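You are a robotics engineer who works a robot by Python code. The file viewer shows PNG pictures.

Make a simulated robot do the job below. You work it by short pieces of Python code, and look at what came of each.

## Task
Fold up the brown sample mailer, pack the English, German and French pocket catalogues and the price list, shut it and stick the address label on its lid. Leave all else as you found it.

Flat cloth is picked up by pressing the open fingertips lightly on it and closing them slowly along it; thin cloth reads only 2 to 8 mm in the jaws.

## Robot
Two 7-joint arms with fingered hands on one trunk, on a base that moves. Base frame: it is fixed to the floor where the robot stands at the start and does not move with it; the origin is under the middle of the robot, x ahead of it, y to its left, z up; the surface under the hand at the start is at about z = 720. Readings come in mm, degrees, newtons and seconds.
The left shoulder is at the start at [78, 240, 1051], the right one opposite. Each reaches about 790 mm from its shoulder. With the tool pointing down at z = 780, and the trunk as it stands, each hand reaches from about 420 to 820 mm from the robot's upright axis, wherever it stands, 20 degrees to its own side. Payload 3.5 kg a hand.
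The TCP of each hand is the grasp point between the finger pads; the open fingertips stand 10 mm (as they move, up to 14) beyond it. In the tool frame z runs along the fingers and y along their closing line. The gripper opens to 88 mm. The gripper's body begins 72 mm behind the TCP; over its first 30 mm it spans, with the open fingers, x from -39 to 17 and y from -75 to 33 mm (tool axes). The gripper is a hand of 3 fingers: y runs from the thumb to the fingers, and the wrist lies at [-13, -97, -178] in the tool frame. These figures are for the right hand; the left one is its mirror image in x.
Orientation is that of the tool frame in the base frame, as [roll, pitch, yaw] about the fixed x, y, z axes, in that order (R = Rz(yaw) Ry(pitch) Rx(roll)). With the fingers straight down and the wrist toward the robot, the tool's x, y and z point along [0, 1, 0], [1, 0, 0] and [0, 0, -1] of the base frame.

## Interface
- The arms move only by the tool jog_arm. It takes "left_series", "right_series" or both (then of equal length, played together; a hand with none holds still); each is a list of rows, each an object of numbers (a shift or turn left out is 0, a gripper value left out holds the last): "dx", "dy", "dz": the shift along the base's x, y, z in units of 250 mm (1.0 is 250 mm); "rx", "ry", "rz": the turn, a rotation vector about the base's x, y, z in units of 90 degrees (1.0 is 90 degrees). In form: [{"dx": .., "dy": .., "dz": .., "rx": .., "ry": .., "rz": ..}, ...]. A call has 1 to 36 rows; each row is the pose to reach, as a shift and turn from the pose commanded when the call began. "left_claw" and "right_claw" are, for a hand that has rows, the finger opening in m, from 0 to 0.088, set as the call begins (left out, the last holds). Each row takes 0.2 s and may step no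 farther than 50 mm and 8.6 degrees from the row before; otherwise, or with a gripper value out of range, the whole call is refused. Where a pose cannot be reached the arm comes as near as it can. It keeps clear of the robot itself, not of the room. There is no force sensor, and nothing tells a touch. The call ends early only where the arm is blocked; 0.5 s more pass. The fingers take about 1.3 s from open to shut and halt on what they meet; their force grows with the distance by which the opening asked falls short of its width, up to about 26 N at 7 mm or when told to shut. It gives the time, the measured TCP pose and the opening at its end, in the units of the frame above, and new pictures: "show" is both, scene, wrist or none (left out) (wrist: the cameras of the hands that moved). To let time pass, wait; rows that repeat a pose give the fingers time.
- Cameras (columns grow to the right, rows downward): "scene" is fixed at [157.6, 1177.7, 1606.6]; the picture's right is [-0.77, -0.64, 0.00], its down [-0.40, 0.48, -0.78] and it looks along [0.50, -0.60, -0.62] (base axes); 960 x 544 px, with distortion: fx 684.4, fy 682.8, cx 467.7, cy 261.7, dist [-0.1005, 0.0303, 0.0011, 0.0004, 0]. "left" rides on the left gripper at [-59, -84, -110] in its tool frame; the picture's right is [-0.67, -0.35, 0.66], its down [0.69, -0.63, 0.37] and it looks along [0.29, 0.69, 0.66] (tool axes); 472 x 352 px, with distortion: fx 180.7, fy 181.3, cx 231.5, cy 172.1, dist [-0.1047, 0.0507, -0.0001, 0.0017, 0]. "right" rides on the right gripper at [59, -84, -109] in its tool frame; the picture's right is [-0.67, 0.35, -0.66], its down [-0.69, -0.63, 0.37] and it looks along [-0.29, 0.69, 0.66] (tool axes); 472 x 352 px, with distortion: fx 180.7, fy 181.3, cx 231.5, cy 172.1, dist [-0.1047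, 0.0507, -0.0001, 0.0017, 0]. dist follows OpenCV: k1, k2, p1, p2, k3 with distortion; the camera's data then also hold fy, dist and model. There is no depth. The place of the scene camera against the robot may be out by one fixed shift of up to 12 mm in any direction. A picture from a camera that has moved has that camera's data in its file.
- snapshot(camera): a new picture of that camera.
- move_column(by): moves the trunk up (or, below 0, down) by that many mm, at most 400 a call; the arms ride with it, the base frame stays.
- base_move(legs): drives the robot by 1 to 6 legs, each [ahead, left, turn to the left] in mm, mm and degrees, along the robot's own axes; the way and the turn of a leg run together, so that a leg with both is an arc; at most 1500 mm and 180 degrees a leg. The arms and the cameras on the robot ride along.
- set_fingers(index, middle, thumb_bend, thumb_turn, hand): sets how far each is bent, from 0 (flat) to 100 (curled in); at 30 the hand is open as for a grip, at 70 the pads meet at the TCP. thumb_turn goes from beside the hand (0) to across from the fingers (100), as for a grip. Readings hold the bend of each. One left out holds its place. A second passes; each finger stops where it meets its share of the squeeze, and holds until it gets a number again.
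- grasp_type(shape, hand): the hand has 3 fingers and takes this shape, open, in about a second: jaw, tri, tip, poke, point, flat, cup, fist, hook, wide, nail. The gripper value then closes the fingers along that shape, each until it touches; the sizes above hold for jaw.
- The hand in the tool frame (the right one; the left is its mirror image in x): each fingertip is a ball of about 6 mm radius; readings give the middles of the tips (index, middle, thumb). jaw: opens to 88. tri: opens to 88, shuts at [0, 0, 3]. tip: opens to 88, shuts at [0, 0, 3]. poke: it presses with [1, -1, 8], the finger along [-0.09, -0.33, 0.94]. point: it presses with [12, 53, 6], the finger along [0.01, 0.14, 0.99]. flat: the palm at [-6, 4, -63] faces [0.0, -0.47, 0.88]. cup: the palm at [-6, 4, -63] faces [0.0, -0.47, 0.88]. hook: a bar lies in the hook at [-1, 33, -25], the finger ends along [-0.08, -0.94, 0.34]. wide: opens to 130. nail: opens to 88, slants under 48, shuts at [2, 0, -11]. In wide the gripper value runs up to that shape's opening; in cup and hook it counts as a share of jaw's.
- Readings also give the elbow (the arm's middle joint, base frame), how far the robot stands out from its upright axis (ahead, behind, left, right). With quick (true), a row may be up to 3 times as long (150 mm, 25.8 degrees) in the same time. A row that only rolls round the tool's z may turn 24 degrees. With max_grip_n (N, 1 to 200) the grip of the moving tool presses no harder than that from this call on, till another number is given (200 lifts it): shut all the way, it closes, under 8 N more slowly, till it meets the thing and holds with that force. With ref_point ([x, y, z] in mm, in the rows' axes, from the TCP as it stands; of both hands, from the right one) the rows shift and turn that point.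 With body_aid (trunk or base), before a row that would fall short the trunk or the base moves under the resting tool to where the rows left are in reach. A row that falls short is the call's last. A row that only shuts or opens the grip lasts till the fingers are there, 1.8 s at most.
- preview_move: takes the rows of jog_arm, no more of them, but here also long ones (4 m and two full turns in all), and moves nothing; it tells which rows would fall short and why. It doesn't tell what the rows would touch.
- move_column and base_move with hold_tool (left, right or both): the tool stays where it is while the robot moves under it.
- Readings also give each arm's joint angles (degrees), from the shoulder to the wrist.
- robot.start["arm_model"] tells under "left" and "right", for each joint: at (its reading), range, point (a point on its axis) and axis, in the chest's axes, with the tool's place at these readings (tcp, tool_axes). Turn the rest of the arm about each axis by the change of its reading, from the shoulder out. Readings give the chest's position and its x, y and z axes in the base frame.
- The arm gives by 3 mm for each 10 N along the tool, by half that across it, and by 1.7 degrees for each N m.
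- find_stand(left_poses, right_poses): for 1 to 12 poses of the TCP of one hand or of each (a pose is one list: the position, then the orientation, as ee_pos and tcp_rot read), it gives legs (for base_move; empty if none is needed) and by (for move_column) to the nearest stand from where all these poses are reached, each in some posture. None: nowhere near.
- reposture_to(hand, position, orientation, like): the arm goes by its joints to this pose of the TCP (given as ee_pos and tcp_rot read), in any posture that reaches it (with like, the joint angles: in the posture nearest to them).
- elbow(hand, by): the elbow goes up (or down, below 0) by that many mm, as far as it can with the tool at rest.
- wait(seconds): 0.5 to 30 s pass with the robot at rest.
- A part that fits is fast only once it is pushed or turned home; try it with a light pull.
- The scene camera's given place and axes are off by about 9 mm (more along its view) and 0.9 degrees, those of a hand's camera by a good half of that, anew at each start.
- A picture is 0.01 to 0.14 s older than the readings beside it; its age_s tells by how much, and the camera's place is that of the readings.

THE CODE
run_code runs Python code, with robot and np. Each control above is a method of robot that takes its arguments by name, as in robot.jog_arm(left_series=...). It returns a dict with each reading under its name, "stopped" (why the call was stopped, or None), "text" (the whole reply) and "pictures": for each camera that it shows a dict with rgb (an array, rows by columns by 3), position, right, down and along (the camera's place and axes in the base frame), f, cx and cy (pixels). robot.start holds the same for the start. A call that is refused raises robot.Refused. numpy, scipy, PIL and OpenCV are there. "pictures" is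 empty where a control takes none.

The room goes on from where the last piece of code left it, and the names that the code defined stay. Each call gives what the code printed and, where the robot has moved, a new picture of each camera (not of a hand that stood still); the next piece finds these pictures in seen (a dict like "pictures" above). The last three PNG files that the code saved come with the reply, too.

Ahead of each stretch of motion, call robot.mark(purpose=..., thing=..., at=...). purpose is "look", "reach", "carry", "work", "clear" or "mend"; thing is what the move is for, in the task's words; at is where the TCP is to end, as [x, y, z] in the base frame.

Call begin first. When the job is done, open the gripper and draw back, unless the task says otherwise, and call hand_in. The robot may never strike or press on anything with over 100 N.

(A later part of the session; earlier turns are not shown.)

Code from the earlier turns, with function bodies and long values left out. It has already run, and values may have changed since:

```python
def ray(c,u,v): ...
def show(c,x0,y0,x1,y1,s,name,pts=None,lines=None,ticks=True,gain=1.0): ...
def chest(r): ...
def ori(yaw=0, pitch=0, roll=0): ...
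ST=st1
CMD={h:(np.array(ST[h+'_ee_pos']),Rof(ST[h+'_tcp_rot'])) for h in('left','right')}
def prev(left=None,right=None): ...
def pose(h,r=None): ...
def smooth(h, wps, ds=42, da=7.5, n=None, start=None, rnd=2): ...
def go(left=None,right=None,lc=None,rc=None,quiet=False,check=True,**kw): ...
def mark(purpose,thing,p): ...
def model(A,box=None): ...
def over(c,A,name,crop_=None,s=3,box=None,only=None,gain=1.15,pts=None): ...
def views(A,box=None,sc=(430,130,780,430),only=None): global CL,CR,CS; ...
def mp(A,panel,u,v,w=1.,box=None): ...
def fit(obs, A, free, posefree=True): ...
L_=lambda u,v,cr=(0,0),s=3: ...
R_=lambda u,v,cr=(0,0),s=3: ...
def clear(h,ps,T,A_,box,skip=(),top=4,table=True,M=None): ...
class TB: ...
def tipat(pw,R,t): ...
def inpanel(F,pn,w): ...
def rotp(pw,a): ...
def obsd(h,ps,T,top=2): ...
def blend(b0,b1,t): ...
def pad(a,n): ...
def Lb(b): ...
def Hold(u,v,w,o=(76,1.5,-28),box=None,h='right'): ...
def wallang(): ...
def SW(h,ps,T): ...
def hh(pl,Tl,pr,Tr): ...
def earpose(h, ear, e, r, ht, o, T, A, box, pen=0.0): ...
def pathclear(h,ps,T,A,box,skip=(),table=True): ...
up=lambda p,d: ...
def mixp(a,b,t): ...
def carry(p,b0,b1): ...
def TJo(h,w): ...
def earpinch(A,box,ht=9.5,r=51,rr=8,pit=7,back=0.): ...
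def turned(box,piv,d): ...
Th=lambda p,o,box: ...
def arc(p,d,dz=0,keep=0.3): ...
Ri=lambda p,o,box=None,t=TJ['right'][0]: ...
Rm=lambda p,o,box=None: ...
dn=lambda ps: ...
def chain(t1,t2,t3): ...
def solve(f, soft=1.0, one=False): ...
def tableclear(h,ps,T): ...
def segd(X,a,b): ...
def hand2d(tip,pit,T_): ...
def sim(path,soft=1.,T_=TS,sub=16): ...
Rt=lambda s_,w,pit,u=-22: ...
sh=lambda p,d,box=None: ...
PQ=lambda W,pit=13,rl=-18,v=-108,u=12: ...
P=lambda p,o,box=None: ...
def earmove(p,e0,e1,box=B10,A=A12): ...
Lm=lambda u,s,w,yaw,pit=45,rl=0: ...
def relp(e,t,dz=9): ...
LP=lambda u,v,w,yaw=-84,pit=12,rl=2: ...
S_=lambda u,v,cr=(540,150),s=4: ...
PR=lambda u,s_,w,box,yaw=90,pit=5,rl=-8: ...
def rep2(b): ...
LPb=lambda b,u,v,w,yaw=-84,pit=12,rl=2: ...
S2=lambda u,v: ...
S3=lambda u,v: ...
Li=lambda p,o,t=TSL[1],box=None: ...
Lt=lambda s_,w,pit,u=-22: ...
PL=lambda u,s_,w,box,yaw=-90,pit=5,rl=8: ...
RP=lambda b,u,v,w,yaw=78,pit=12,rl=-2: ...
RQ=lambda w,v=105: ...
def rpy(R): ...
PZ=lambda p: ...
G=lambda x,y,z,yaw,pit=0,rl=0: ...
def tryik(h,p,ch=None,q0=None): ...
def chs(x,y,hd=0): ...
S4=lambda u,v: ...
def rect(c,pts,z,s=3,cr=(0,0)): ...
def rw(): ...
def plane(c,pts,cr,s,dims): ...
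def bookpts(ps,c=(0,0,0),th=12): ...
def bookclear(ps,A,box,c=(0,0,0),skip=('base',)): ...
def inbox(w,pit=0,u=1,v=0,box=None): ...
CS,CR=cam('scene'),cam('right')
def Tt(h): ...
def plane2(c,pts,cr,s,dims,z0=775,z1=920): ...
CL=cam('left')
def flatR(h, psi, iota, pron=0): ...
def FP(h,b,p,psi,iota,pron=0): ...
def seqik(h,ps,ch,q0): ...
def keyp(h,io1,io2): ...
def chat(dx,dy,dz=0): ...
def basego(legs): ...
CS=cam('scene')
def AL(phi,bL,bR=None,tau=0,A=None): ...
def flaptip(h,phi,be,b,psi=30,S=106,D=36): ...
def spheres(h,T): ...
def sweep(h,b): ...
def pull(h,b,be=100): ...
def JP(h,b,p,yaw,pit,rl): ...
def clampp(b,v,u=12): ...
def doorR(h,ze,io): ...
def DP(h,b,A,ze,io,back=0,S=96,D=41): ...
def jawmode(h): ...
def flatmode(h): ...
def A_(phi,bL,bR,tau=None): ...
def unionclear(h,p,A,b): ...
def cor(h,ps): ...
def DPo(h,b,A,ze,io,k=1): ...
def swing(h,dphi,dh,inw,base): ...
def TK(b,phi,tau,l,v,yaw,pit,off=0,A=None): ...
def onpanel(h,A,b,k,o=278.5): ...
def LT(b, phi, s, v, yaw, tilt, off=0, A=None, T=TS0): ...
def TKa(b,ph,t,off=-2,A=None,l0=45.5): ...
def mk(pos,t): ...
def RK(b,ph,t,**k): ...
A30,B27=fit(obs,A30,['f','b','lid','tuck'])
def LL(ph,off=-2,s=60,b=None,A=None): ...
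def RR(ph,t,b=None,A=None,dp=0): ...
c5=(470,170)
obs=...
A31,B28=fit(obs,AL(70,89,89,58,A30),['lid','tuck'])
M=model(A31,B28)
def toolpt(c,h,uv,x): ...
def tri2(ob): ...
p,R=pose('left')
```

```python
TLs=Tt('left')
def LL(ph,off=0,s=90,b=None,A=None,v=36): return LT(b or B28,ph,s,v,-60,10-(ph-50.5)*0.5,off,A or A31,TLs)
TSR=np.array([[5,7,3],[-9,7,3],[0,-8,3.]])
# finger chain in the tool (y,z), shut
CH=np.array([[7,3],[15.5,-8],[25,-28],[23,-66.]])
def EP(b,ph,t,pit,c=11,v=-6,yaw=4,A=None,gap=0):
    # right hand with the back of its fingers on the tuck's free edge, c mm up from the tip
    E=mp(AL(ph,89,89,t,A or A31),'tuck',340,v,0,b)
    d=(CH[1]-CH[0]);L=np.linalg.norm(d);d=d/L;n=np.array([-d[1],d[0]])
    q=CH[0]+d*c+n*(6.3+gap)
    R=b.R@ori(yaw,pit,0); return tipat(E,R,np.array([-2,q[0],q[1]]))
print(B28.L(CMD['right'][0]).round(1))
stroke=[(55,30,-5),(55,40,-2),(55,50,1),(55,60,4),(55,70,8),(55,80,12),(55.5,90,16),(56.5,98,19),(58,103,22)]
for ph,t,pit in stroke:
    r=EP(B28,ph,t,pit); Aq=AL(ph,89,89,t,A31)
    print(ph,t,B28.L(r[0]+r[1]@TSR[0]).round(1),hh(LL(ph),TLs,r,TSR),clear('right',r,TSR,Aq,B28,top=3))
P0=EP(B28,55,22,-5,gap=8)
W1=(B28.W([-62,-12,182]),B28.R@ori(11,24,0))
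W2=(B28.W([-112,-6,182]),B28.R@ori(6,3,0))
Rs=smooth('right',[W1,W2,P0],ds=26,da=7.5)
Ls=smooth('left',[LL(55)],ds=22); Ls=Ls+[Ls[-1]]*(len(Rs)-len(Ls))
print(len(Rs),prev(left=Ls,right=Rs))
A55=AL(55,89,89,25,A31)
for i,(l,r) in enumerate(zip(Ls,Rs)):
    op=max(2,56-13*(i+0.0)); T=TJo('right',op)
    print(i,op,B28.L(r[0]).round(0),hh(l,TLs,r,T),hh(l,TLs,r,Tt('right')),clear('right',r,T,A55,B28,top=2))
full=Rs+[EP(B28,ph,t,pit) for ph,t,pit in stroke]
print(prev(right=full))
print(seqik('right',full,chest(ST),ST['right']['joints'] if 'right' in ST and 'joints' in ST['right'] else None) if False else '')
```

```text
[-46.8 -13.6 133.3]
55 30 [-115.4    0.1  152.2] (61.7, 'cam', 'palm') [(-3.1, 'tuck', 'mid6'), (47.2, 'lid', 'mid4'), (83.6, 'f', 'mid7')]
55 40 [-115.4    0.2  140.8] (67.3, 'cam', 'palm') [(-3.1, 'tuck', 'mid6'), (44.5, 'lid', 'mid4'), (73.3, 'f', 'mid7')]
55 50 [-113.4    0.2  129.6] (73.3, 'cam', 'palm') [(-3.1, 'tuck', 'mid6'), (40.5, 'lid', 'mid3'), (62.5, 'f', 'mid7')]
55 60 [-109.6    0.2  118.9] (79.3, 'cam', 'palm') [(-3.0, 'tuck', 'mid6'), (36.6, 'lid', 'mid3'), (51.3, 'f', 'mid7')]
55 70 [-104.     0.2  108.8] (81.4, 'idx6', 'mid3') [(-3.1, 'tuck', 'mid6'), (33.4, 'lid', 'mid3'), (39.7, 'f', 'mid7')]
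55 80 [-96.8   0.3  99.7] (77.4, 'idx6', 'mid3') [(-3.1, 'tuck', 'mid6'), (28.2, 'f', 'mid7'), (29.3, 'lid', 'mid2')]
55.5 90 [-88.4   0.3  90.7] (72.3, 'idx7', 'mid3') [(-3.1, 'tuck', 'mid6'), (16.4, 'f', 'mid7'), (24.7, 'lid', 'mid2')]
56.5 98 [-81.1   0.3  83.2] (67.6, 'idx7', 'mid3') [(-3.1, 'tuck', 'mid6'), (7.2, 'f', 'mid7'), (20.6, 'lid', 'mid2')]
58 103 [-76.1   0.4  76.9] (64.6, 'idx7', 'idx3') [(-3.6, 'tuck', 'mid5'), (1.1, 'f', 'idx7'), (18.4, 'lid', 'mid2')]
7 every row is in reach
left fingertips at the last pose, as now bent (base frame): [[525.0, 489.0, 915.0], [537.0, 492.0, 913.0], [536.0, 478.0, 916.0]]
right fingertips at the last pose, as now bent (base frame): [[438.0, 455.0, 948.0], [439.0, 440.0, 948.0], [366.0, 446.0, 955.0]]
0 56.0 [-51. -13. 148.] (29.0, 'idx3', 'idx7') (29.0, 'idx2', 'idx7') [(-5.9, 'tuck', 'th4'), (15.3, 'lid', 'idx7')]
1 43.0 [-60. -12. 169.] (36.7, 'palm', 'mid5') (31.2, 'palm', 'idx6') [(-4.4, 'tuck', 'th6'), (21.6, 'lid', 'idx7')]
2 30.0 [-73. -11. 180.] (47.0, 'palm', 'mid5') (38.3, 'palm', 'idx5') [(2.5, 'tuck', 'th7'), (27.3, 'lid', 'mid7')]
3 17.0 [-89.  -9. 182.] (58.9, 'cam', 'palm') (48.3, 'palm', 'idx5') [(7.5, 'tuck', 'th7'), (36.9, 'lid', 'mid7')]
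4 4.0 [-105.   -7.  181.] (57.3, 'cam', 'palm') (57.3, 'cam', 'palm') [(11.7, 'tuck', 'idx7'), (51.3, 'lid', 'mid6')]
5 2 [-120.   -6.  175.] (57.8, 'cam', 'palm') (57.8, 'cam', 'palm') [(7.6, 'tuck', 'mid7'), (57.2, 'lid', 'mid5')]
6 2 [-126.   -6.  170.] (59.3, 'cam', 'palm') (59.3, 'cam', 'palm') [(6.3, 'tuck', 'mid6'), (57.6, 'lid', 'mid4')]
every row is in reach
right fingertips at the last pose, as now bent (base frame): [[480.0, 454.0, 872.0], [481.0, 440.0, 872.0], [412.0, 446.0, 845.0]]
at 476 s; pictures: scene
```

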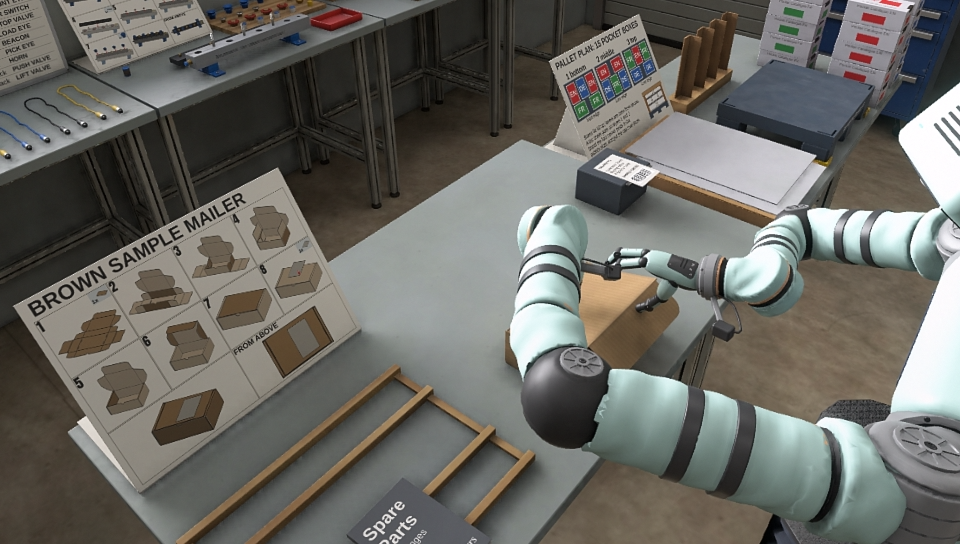

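```python
P0=EP(B28,53,22,-5,gap=8)
W1=(B28.W([-60,-12,188]),B28.R@ori(11,24,0))
W2=(B28.W([-110,-6,188]),B28.R@ori(6,3,0))
Rs=smooth('right',[W1,W2,P0],ds=26,da=7.5)
Ls=smooth('left',[LL(53)],ds=30)
mark('mend','tuck flap of the lid',P0)
go(left=Ls,right=Rs,rc=2)
A32=AL(53,89,89,28,A31)
print(rep2(B28)); print(onpanel('right',A32,B28,'tuck'), onpanel('left',A32,B28,'lid',140.5)); print(Tt('right'))
views(A32,B28,sc=(470,170,740,430))
```

```text
left tcp [ 12.   33.8 133.4] err [-0.3 -0.3 -0. ] [ 0.1 -0.1 -0.1] open 0.0 tips [[5.9, 36.9, 135.5], [16.9, 43.1, 133.2], [21.0, 24.1, 137.3]] q [108.0, 53.0, -84.0, 89.0, 128.0, -61.0, 12.0]
right tcp [-115.3  -11.4  177.4] err [-2.4  1.3  1.8] [ 0.1 -0.6 -0. ] open 8.1 tips [[-108.5, -4.9, 172.9], [-107.5, -19.2, 173.0], [-128.7, -13.1, 174.9]] q [98.0, 36.0, -53.0, 122.0, 122.0, -146.0, 151.0]
left err [-0.3 -0.3 -0. ] 0.0 [74.0, 75.0, 74.0, 100.0] [[-2.1, 39.0, 135.5], [9.1, 44.8, 133.2], [12.4, 25.7, 137.3]]
right err [-2.4  1.4  1.8] 8.1 [67.0, 68.0, 64.0, 100.0] [[-118.2, 1.9, 172.9], [-117.7, -12.4, 173.0], [-138.6, -5.5, 174.9]]
None
[[81.4, 1.9, -6.7], [80.9, -12.4, -6.8], [101.9, -5.5, -5.5]] [[97.8, 39.0, -7.7], [87.5, 44.8, -12.6], [87.3, 25.7, -17.9]]
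[[  5.7   7.7   3.9]
 [ -8.6   7.2   3.9]
 [ -0.3 -13.3   3.5]]
at 478 s; pictures: scene, right, left, a.png, b.png, c.png
```

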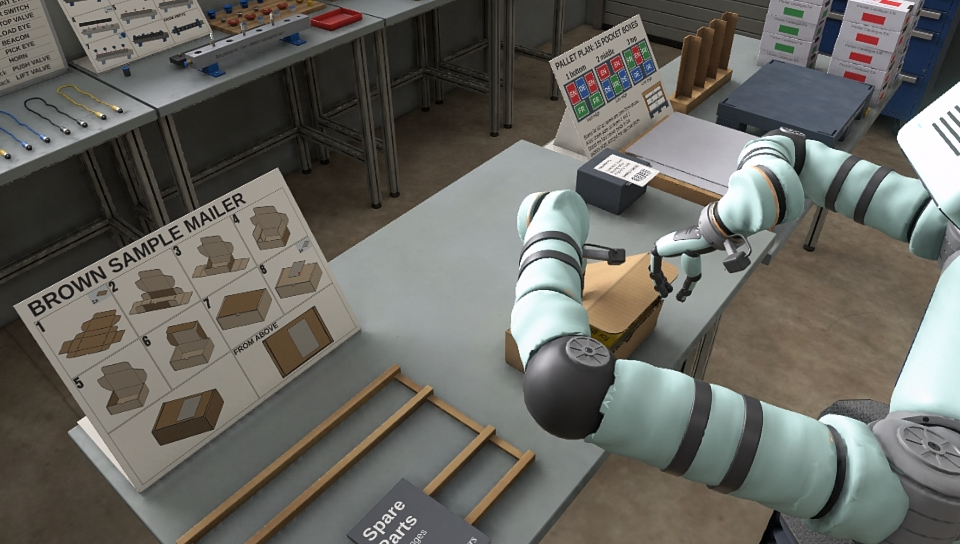

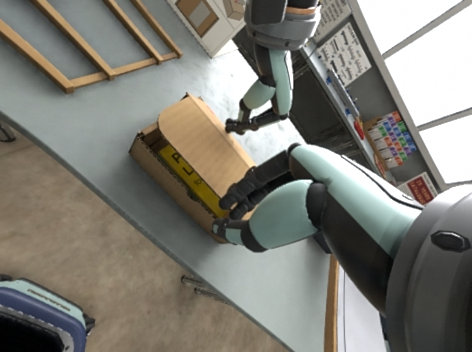

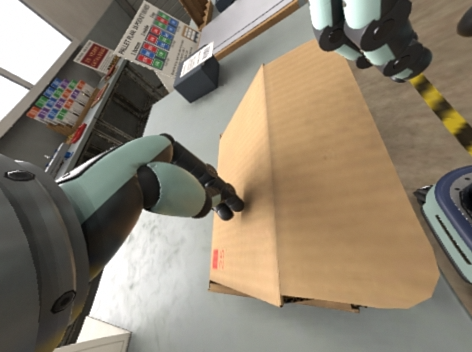

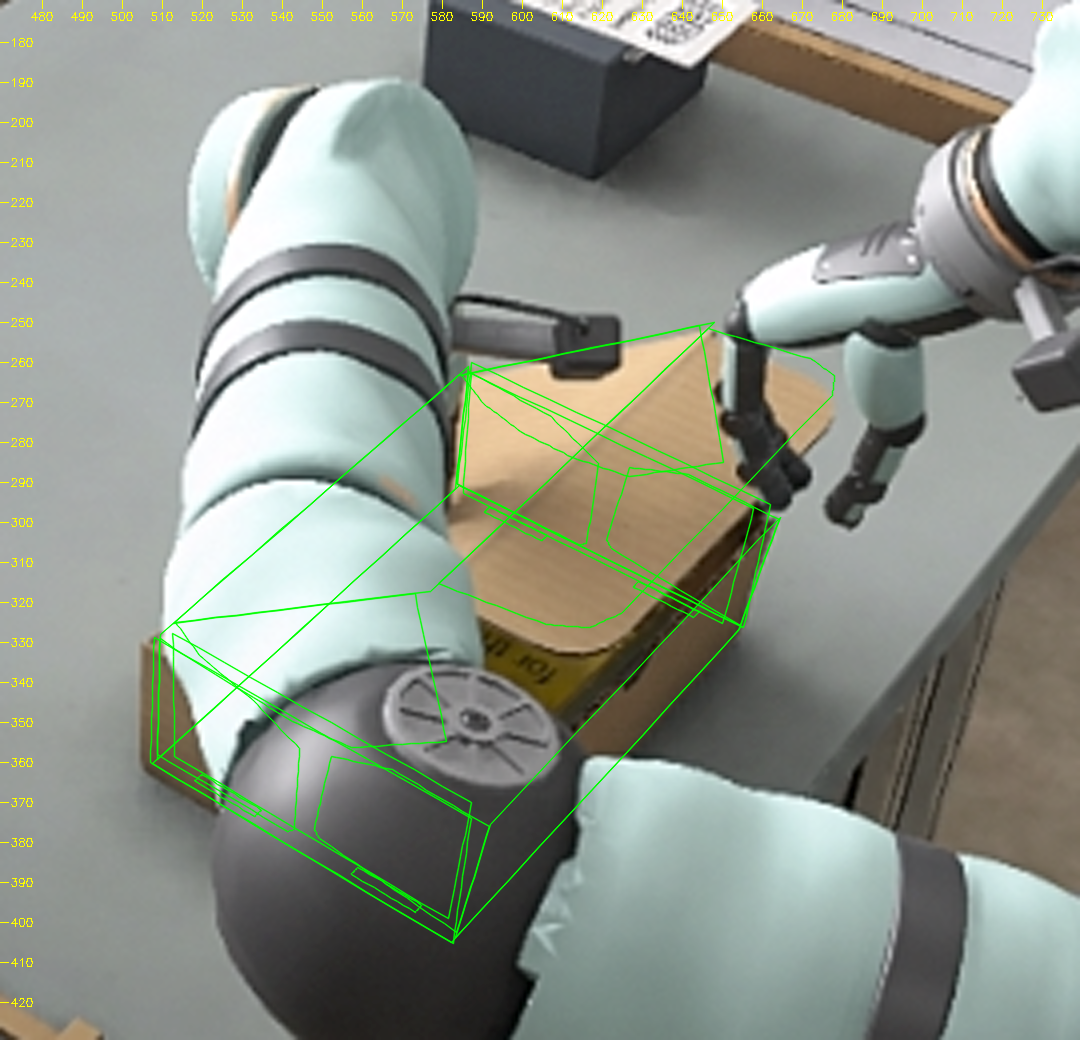

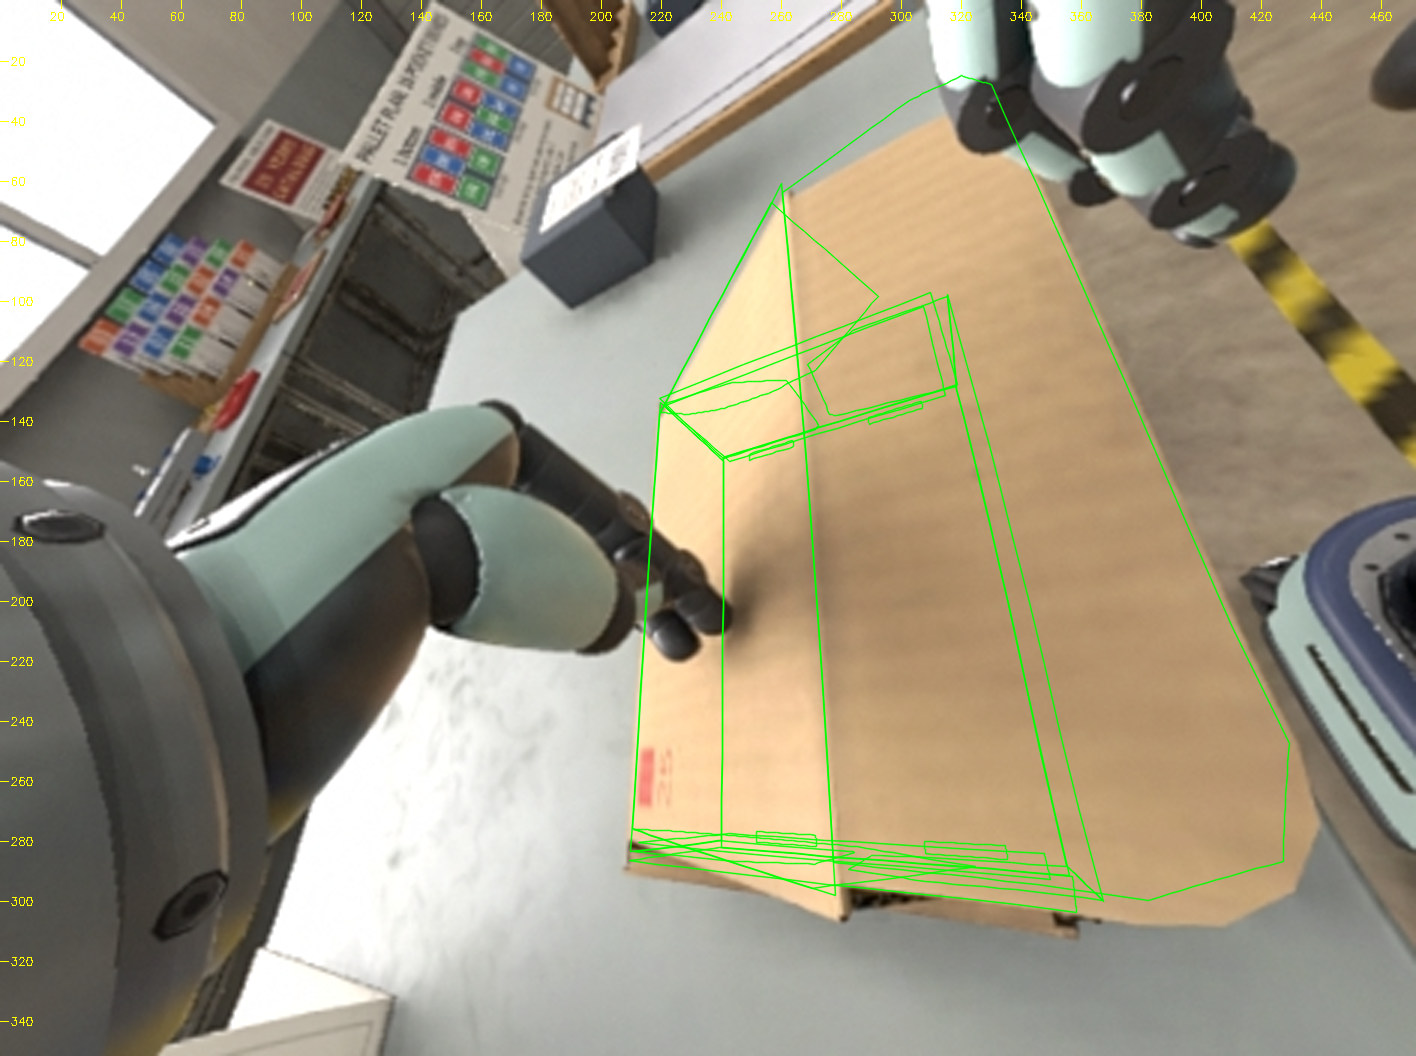

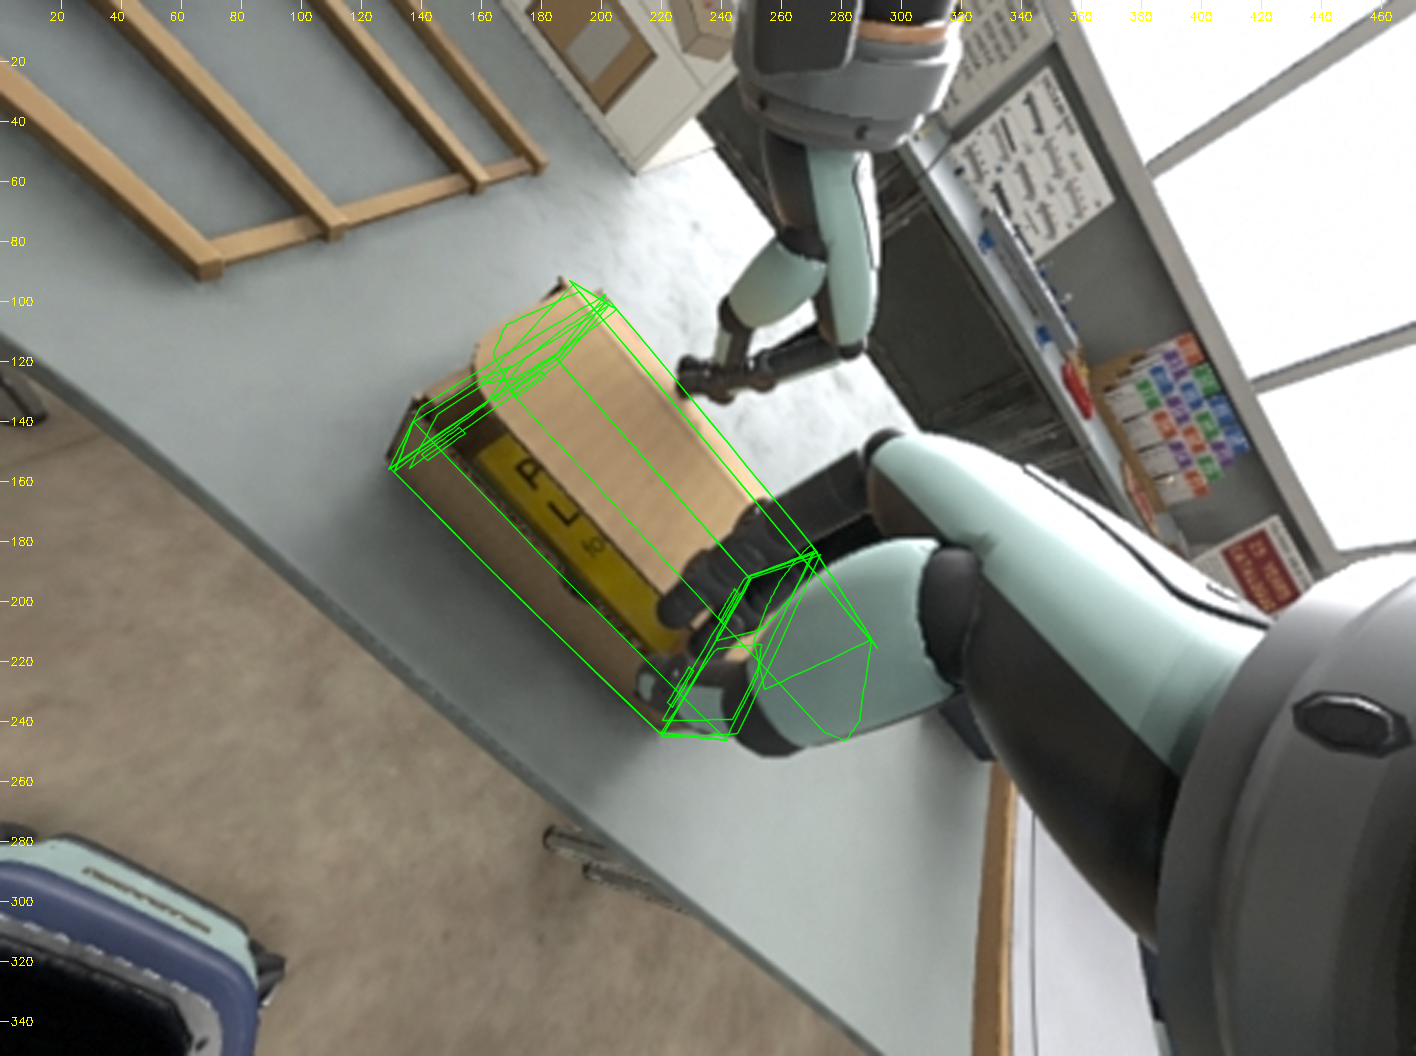

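```python
B=B28
obs=[(*L_(787,190),'lid',(278.5,-101)),(*L_(843,918),'lid',(278.5,101)),(*L_(630,846),'lid',(140.5,101)),(*L_(661,405),'lid',(140.5,-101)),
     (*R_(561,279),'lid',(278.5,101)),(*R_(700,445),'lid',(278.5,-50),(278.5,50)),
     (*R_(520,446),'tuck',(340,-50),(340,50)),(*R_(650,581),'tuck',(340,-50),(340,50)),
     (*L_(1060,240),'tuck',(340,-50),(340,50)),(*L_(1270,690),'tuck',(340,-50),(340,50)),
     (*S_(715,335,c5,4),'lid',(278.5,-101)),(*S_(680,585,c5,4),'tuck',(340,-50),(340,50)),
     (*R_(391,460),'f',(-71,107)) if False else (*R_(560,637),'base',(-71,-50),(-71,50)),(*R_(420,492),'base',(-71,-50),(-71,50)),(*S_(700,672,c5,4),'base',(-71,-50),(-71,50))]
A32,B29=fit(obs,AL(54,89,89,35,A31),['lid','tuck'])
print('phi',A32['lid']+A32['b']-90)
print(onpanel('right',A32,B29,'tuck'), onpanel('left',A32,B29,'lid',140.5))
over(CS,A32,'a.png',(470,170,740,430),4,B29,None);over(CL,A32,'b.png',None,3,B29,None);over(CR,A32,'c.png',(110,70,310,270),6,B29,None)
```

```text
shift [ 0.5  1.7 -0.4] pose [530.1 451.7 783. ] -1.3 {'lid': np.float64(54.5), 'tuck': np.float64(35.3)} res [1.5 0.7 3.  4.1 1.5 0.5 0.6 0.7 0.4 2.  2.4 1.5 0.2 1.2 0.3]
phi 54.17487462210681
[[78.3, -0.6, -20.9], [77.7, -14.9, -21.0], [98.7, -8.2, -22.7]] [[98.2, 37.3, -9.3], [87.8, 43.1, -14.0], [87.4, 24.0, -19.4]]
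at 478 s; pictures: a.png, b.png, c.png
```

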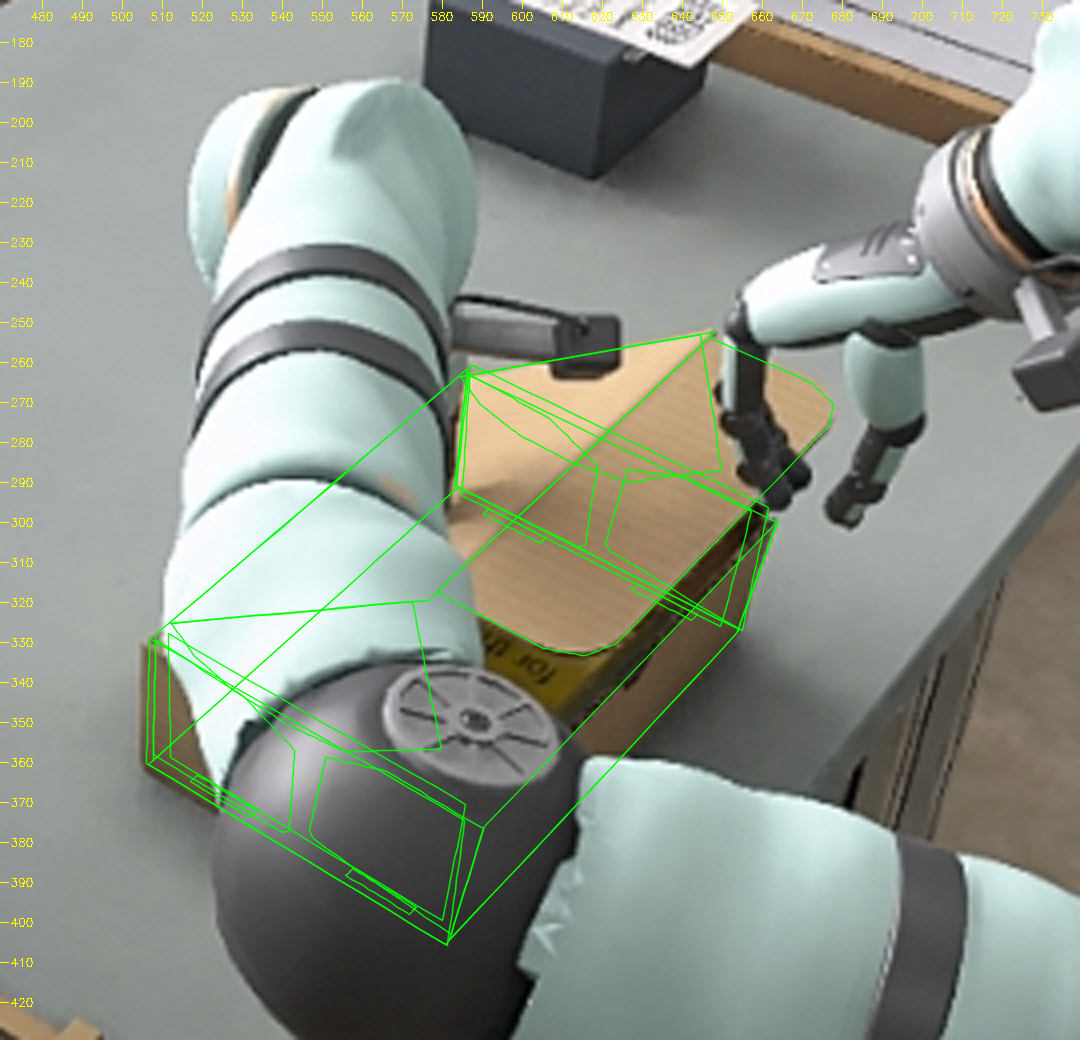

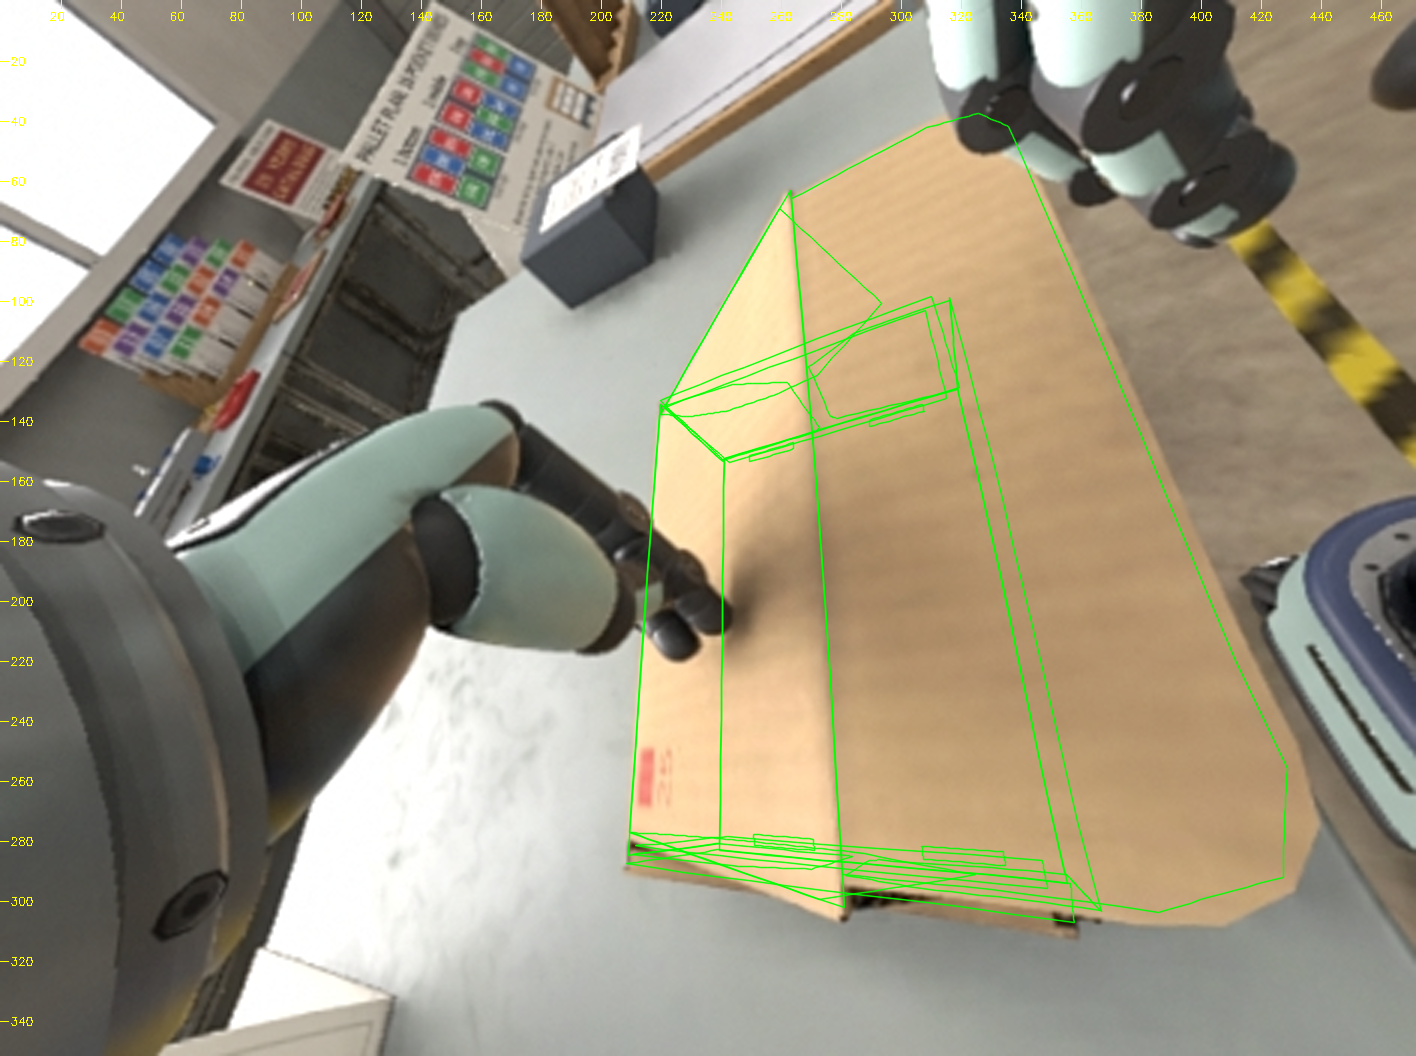

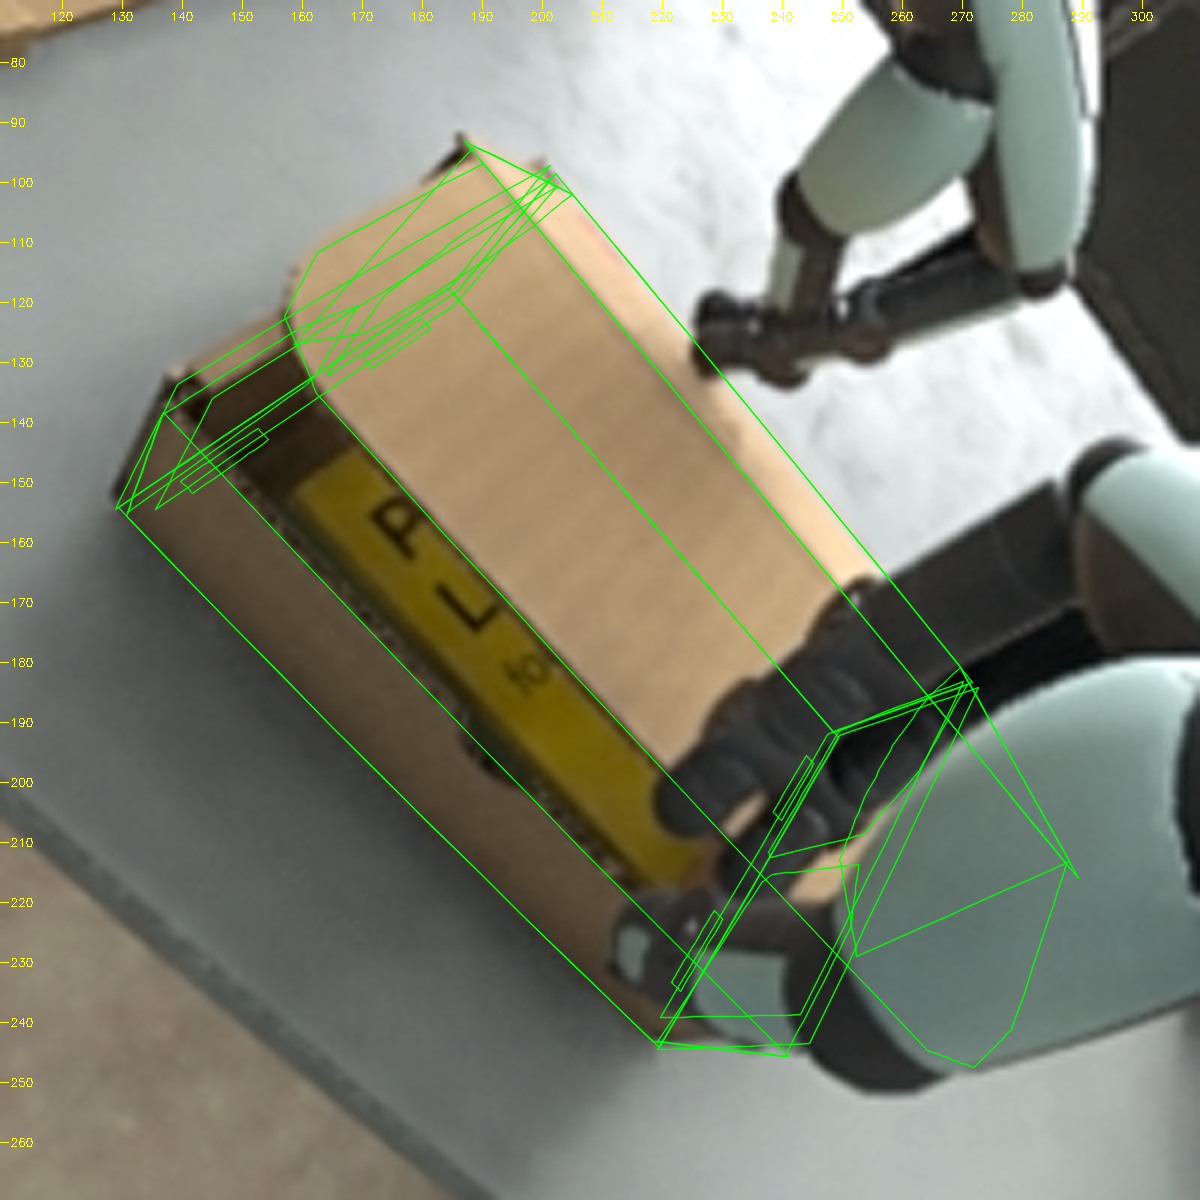

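```python
TSR=Tt('right')
eR=B29.R@np.array([2.4,-1.4,-1.8])
def EPc(ph,t,pit,c=13,gap=1,b=None,A=None): p,R=EP(b or B29,ph,t,pit,c=c,v=-4,yaw=2,A=A or A32,gap=gap); return (p+eR,R)
stroke=[(54.2,30,1,4),(54.2,38,6,1.5),(54.2,47,9,1),(54.2,56,12,1),(54.2,65,15,0.5),(54.2,74,18,0),(54.2,82,21,0),(54.2,90,24,-0.5),(54.2,97,27,-1),(54.2,102,29,-1)]
Rs=[EPc(ph,t,pit,gap=g) for ph,t,pit,g in stroke]
for (ph,t,pit,g),r in zip(stroke,Rs):
    Aq=AL(ph,89,89,t,A32)
    print(t,B29.L(r[0]-eR+r[1]@TSR[0]).round(1),B29.L(mp(Aq,'tuck',340,0,0,B29)).round(1),hh(CMD['left'],Tt('left'),r,TSR),clear('right',r,TSR,Aq,B29,top=2,skip=('tuck',)))
print(prev(right=Rs))
mark('work','tuck flap of the lid',Rs[-1])
go(right=Rs)
A33=AL(54.2,89,89,102,A32)
print(rep2(B29)); print(onpanel('right',A33,B29,'tuck'), onpanel('left',A33,B29,'lid',140.5)); print(Tt('right'))
views(A33,B29,sc=(470,170,740,430))
```

```text
30 [-117.2    3.2  153.3] [-101.6    0.   158.4] (64.6, 'cam', 'palm') [(51.8, 'lid', 'mid4'), (83.1, 'f', 'mid7')]
38 [-115.     3.3  142.1] [-102.1   -0.   149.9] (71.2, 'cam', 'palm') [(48.3, 'lid', 'mid4'), (71.9, 'f', 'mid7')]
47 [-113.2    3.3  131.6] [-101.1   -0.   140.3] (77.7, 'cam', 'palm') [(46.0, 'lid', 'mid4'), (61.7, 'f', 'mid7')]
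56 [-110.2    3.3  121.6] [-98.6   0.  130.9] (84.2, 'cam', 'palm') [(43.3, 'lid', 'mid3'), (51.6, 'f', 'mid7')]
65 [-105.4    3.3  112. ] [-94.7  -0.  122.1] (87.2, 'idx7', 'mid4') [(39.9, 'lid', 'mid3'), (40.8, 'f', 'mid7')]
74 [-99.1   3.4 103.2] [-89.5   0.  114. ] (83.1, 'idx7', 'mid3') [(30.1, 'f', 'mid7'), (36.7, 'lid', 'mid3')]
82 [-92.9   3.4  96.3] [-83.9   0.  107.5] (79.4, 'idx7', 'mid3') [(21.0, 'f', 'mid7'), (34.3, 'lid', 'mid2')]
90 [-85.3   3.4  90.1] [-77.3   0.  101.9] (75.1, 'idx7', 'mid3') [(12.6, 'f', 'mid7'), (30.7, 'lid', 'mid2')]
97 [-77.9   3.5  85.5] [-71.1  -0.   97.8] (71.3, 'idx7', 'mid3') [(7.7, 'f', 'mid7'), (27.9, 'lid', 'mid2')]
102 [-72.7   3.5  82.9] [-66.3   0.   95.4] (68.7, 'idx7', 'mid3') [(3.6, 'f', 'th7'), (26.2, 'lid', 'mid2')]
every row is in reach
right fingertips at the last pose, as now bent (base frame): [[459.0, 456.0, 865.0], [458.0, 442.0, 864.0], [442.0, 451.0, 856.0]]
right tcp [-78.7  -0.9  81.9] err [-0.4  0.7  1.2] [-0.1 -0.7 -0.1] open 0.0 tips [[-78.4, 4.2, 79.6], [-79.2, -11.6, 81.0], [-79.5, -3.2, 80.2]] q [85.0, 32.0, -78.0, 128.0, 63.0, -143.0, 154.0]
left err [-0.9  1.2  1. ] 0.0 [74.0, 75.0, 74.0, 100.0] [[-3.4, 38.7, 136.5], [6.0, 45.2, 134.0], [10.4, 23.2, 138.5]]
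right err [-0.4  0.7  1.2] 0.0 [72.0, 73.0, 71.0, 100.0] [[-78.8, 1.9, 79.6], [-79.5, -13.8, 81.0], [-79.9, -5.4, 80.2]]
None
[[80.9, 1.9, -6.1], [79.9, -13.8, -7.3], [80.9, -5.4, -7.3]] [[99.3, 38.7, -9.8], [90.1, 45.2, -13.3], [89.2, 23.2, -19.5]]
[[  5.1  -0.7   2.2]
 [-10.6  -1.1   0.4]
 [ -2.2  -1.6   1.1]]
at 481 s; pictures: scene, right, a.png, b.png, c.png
```

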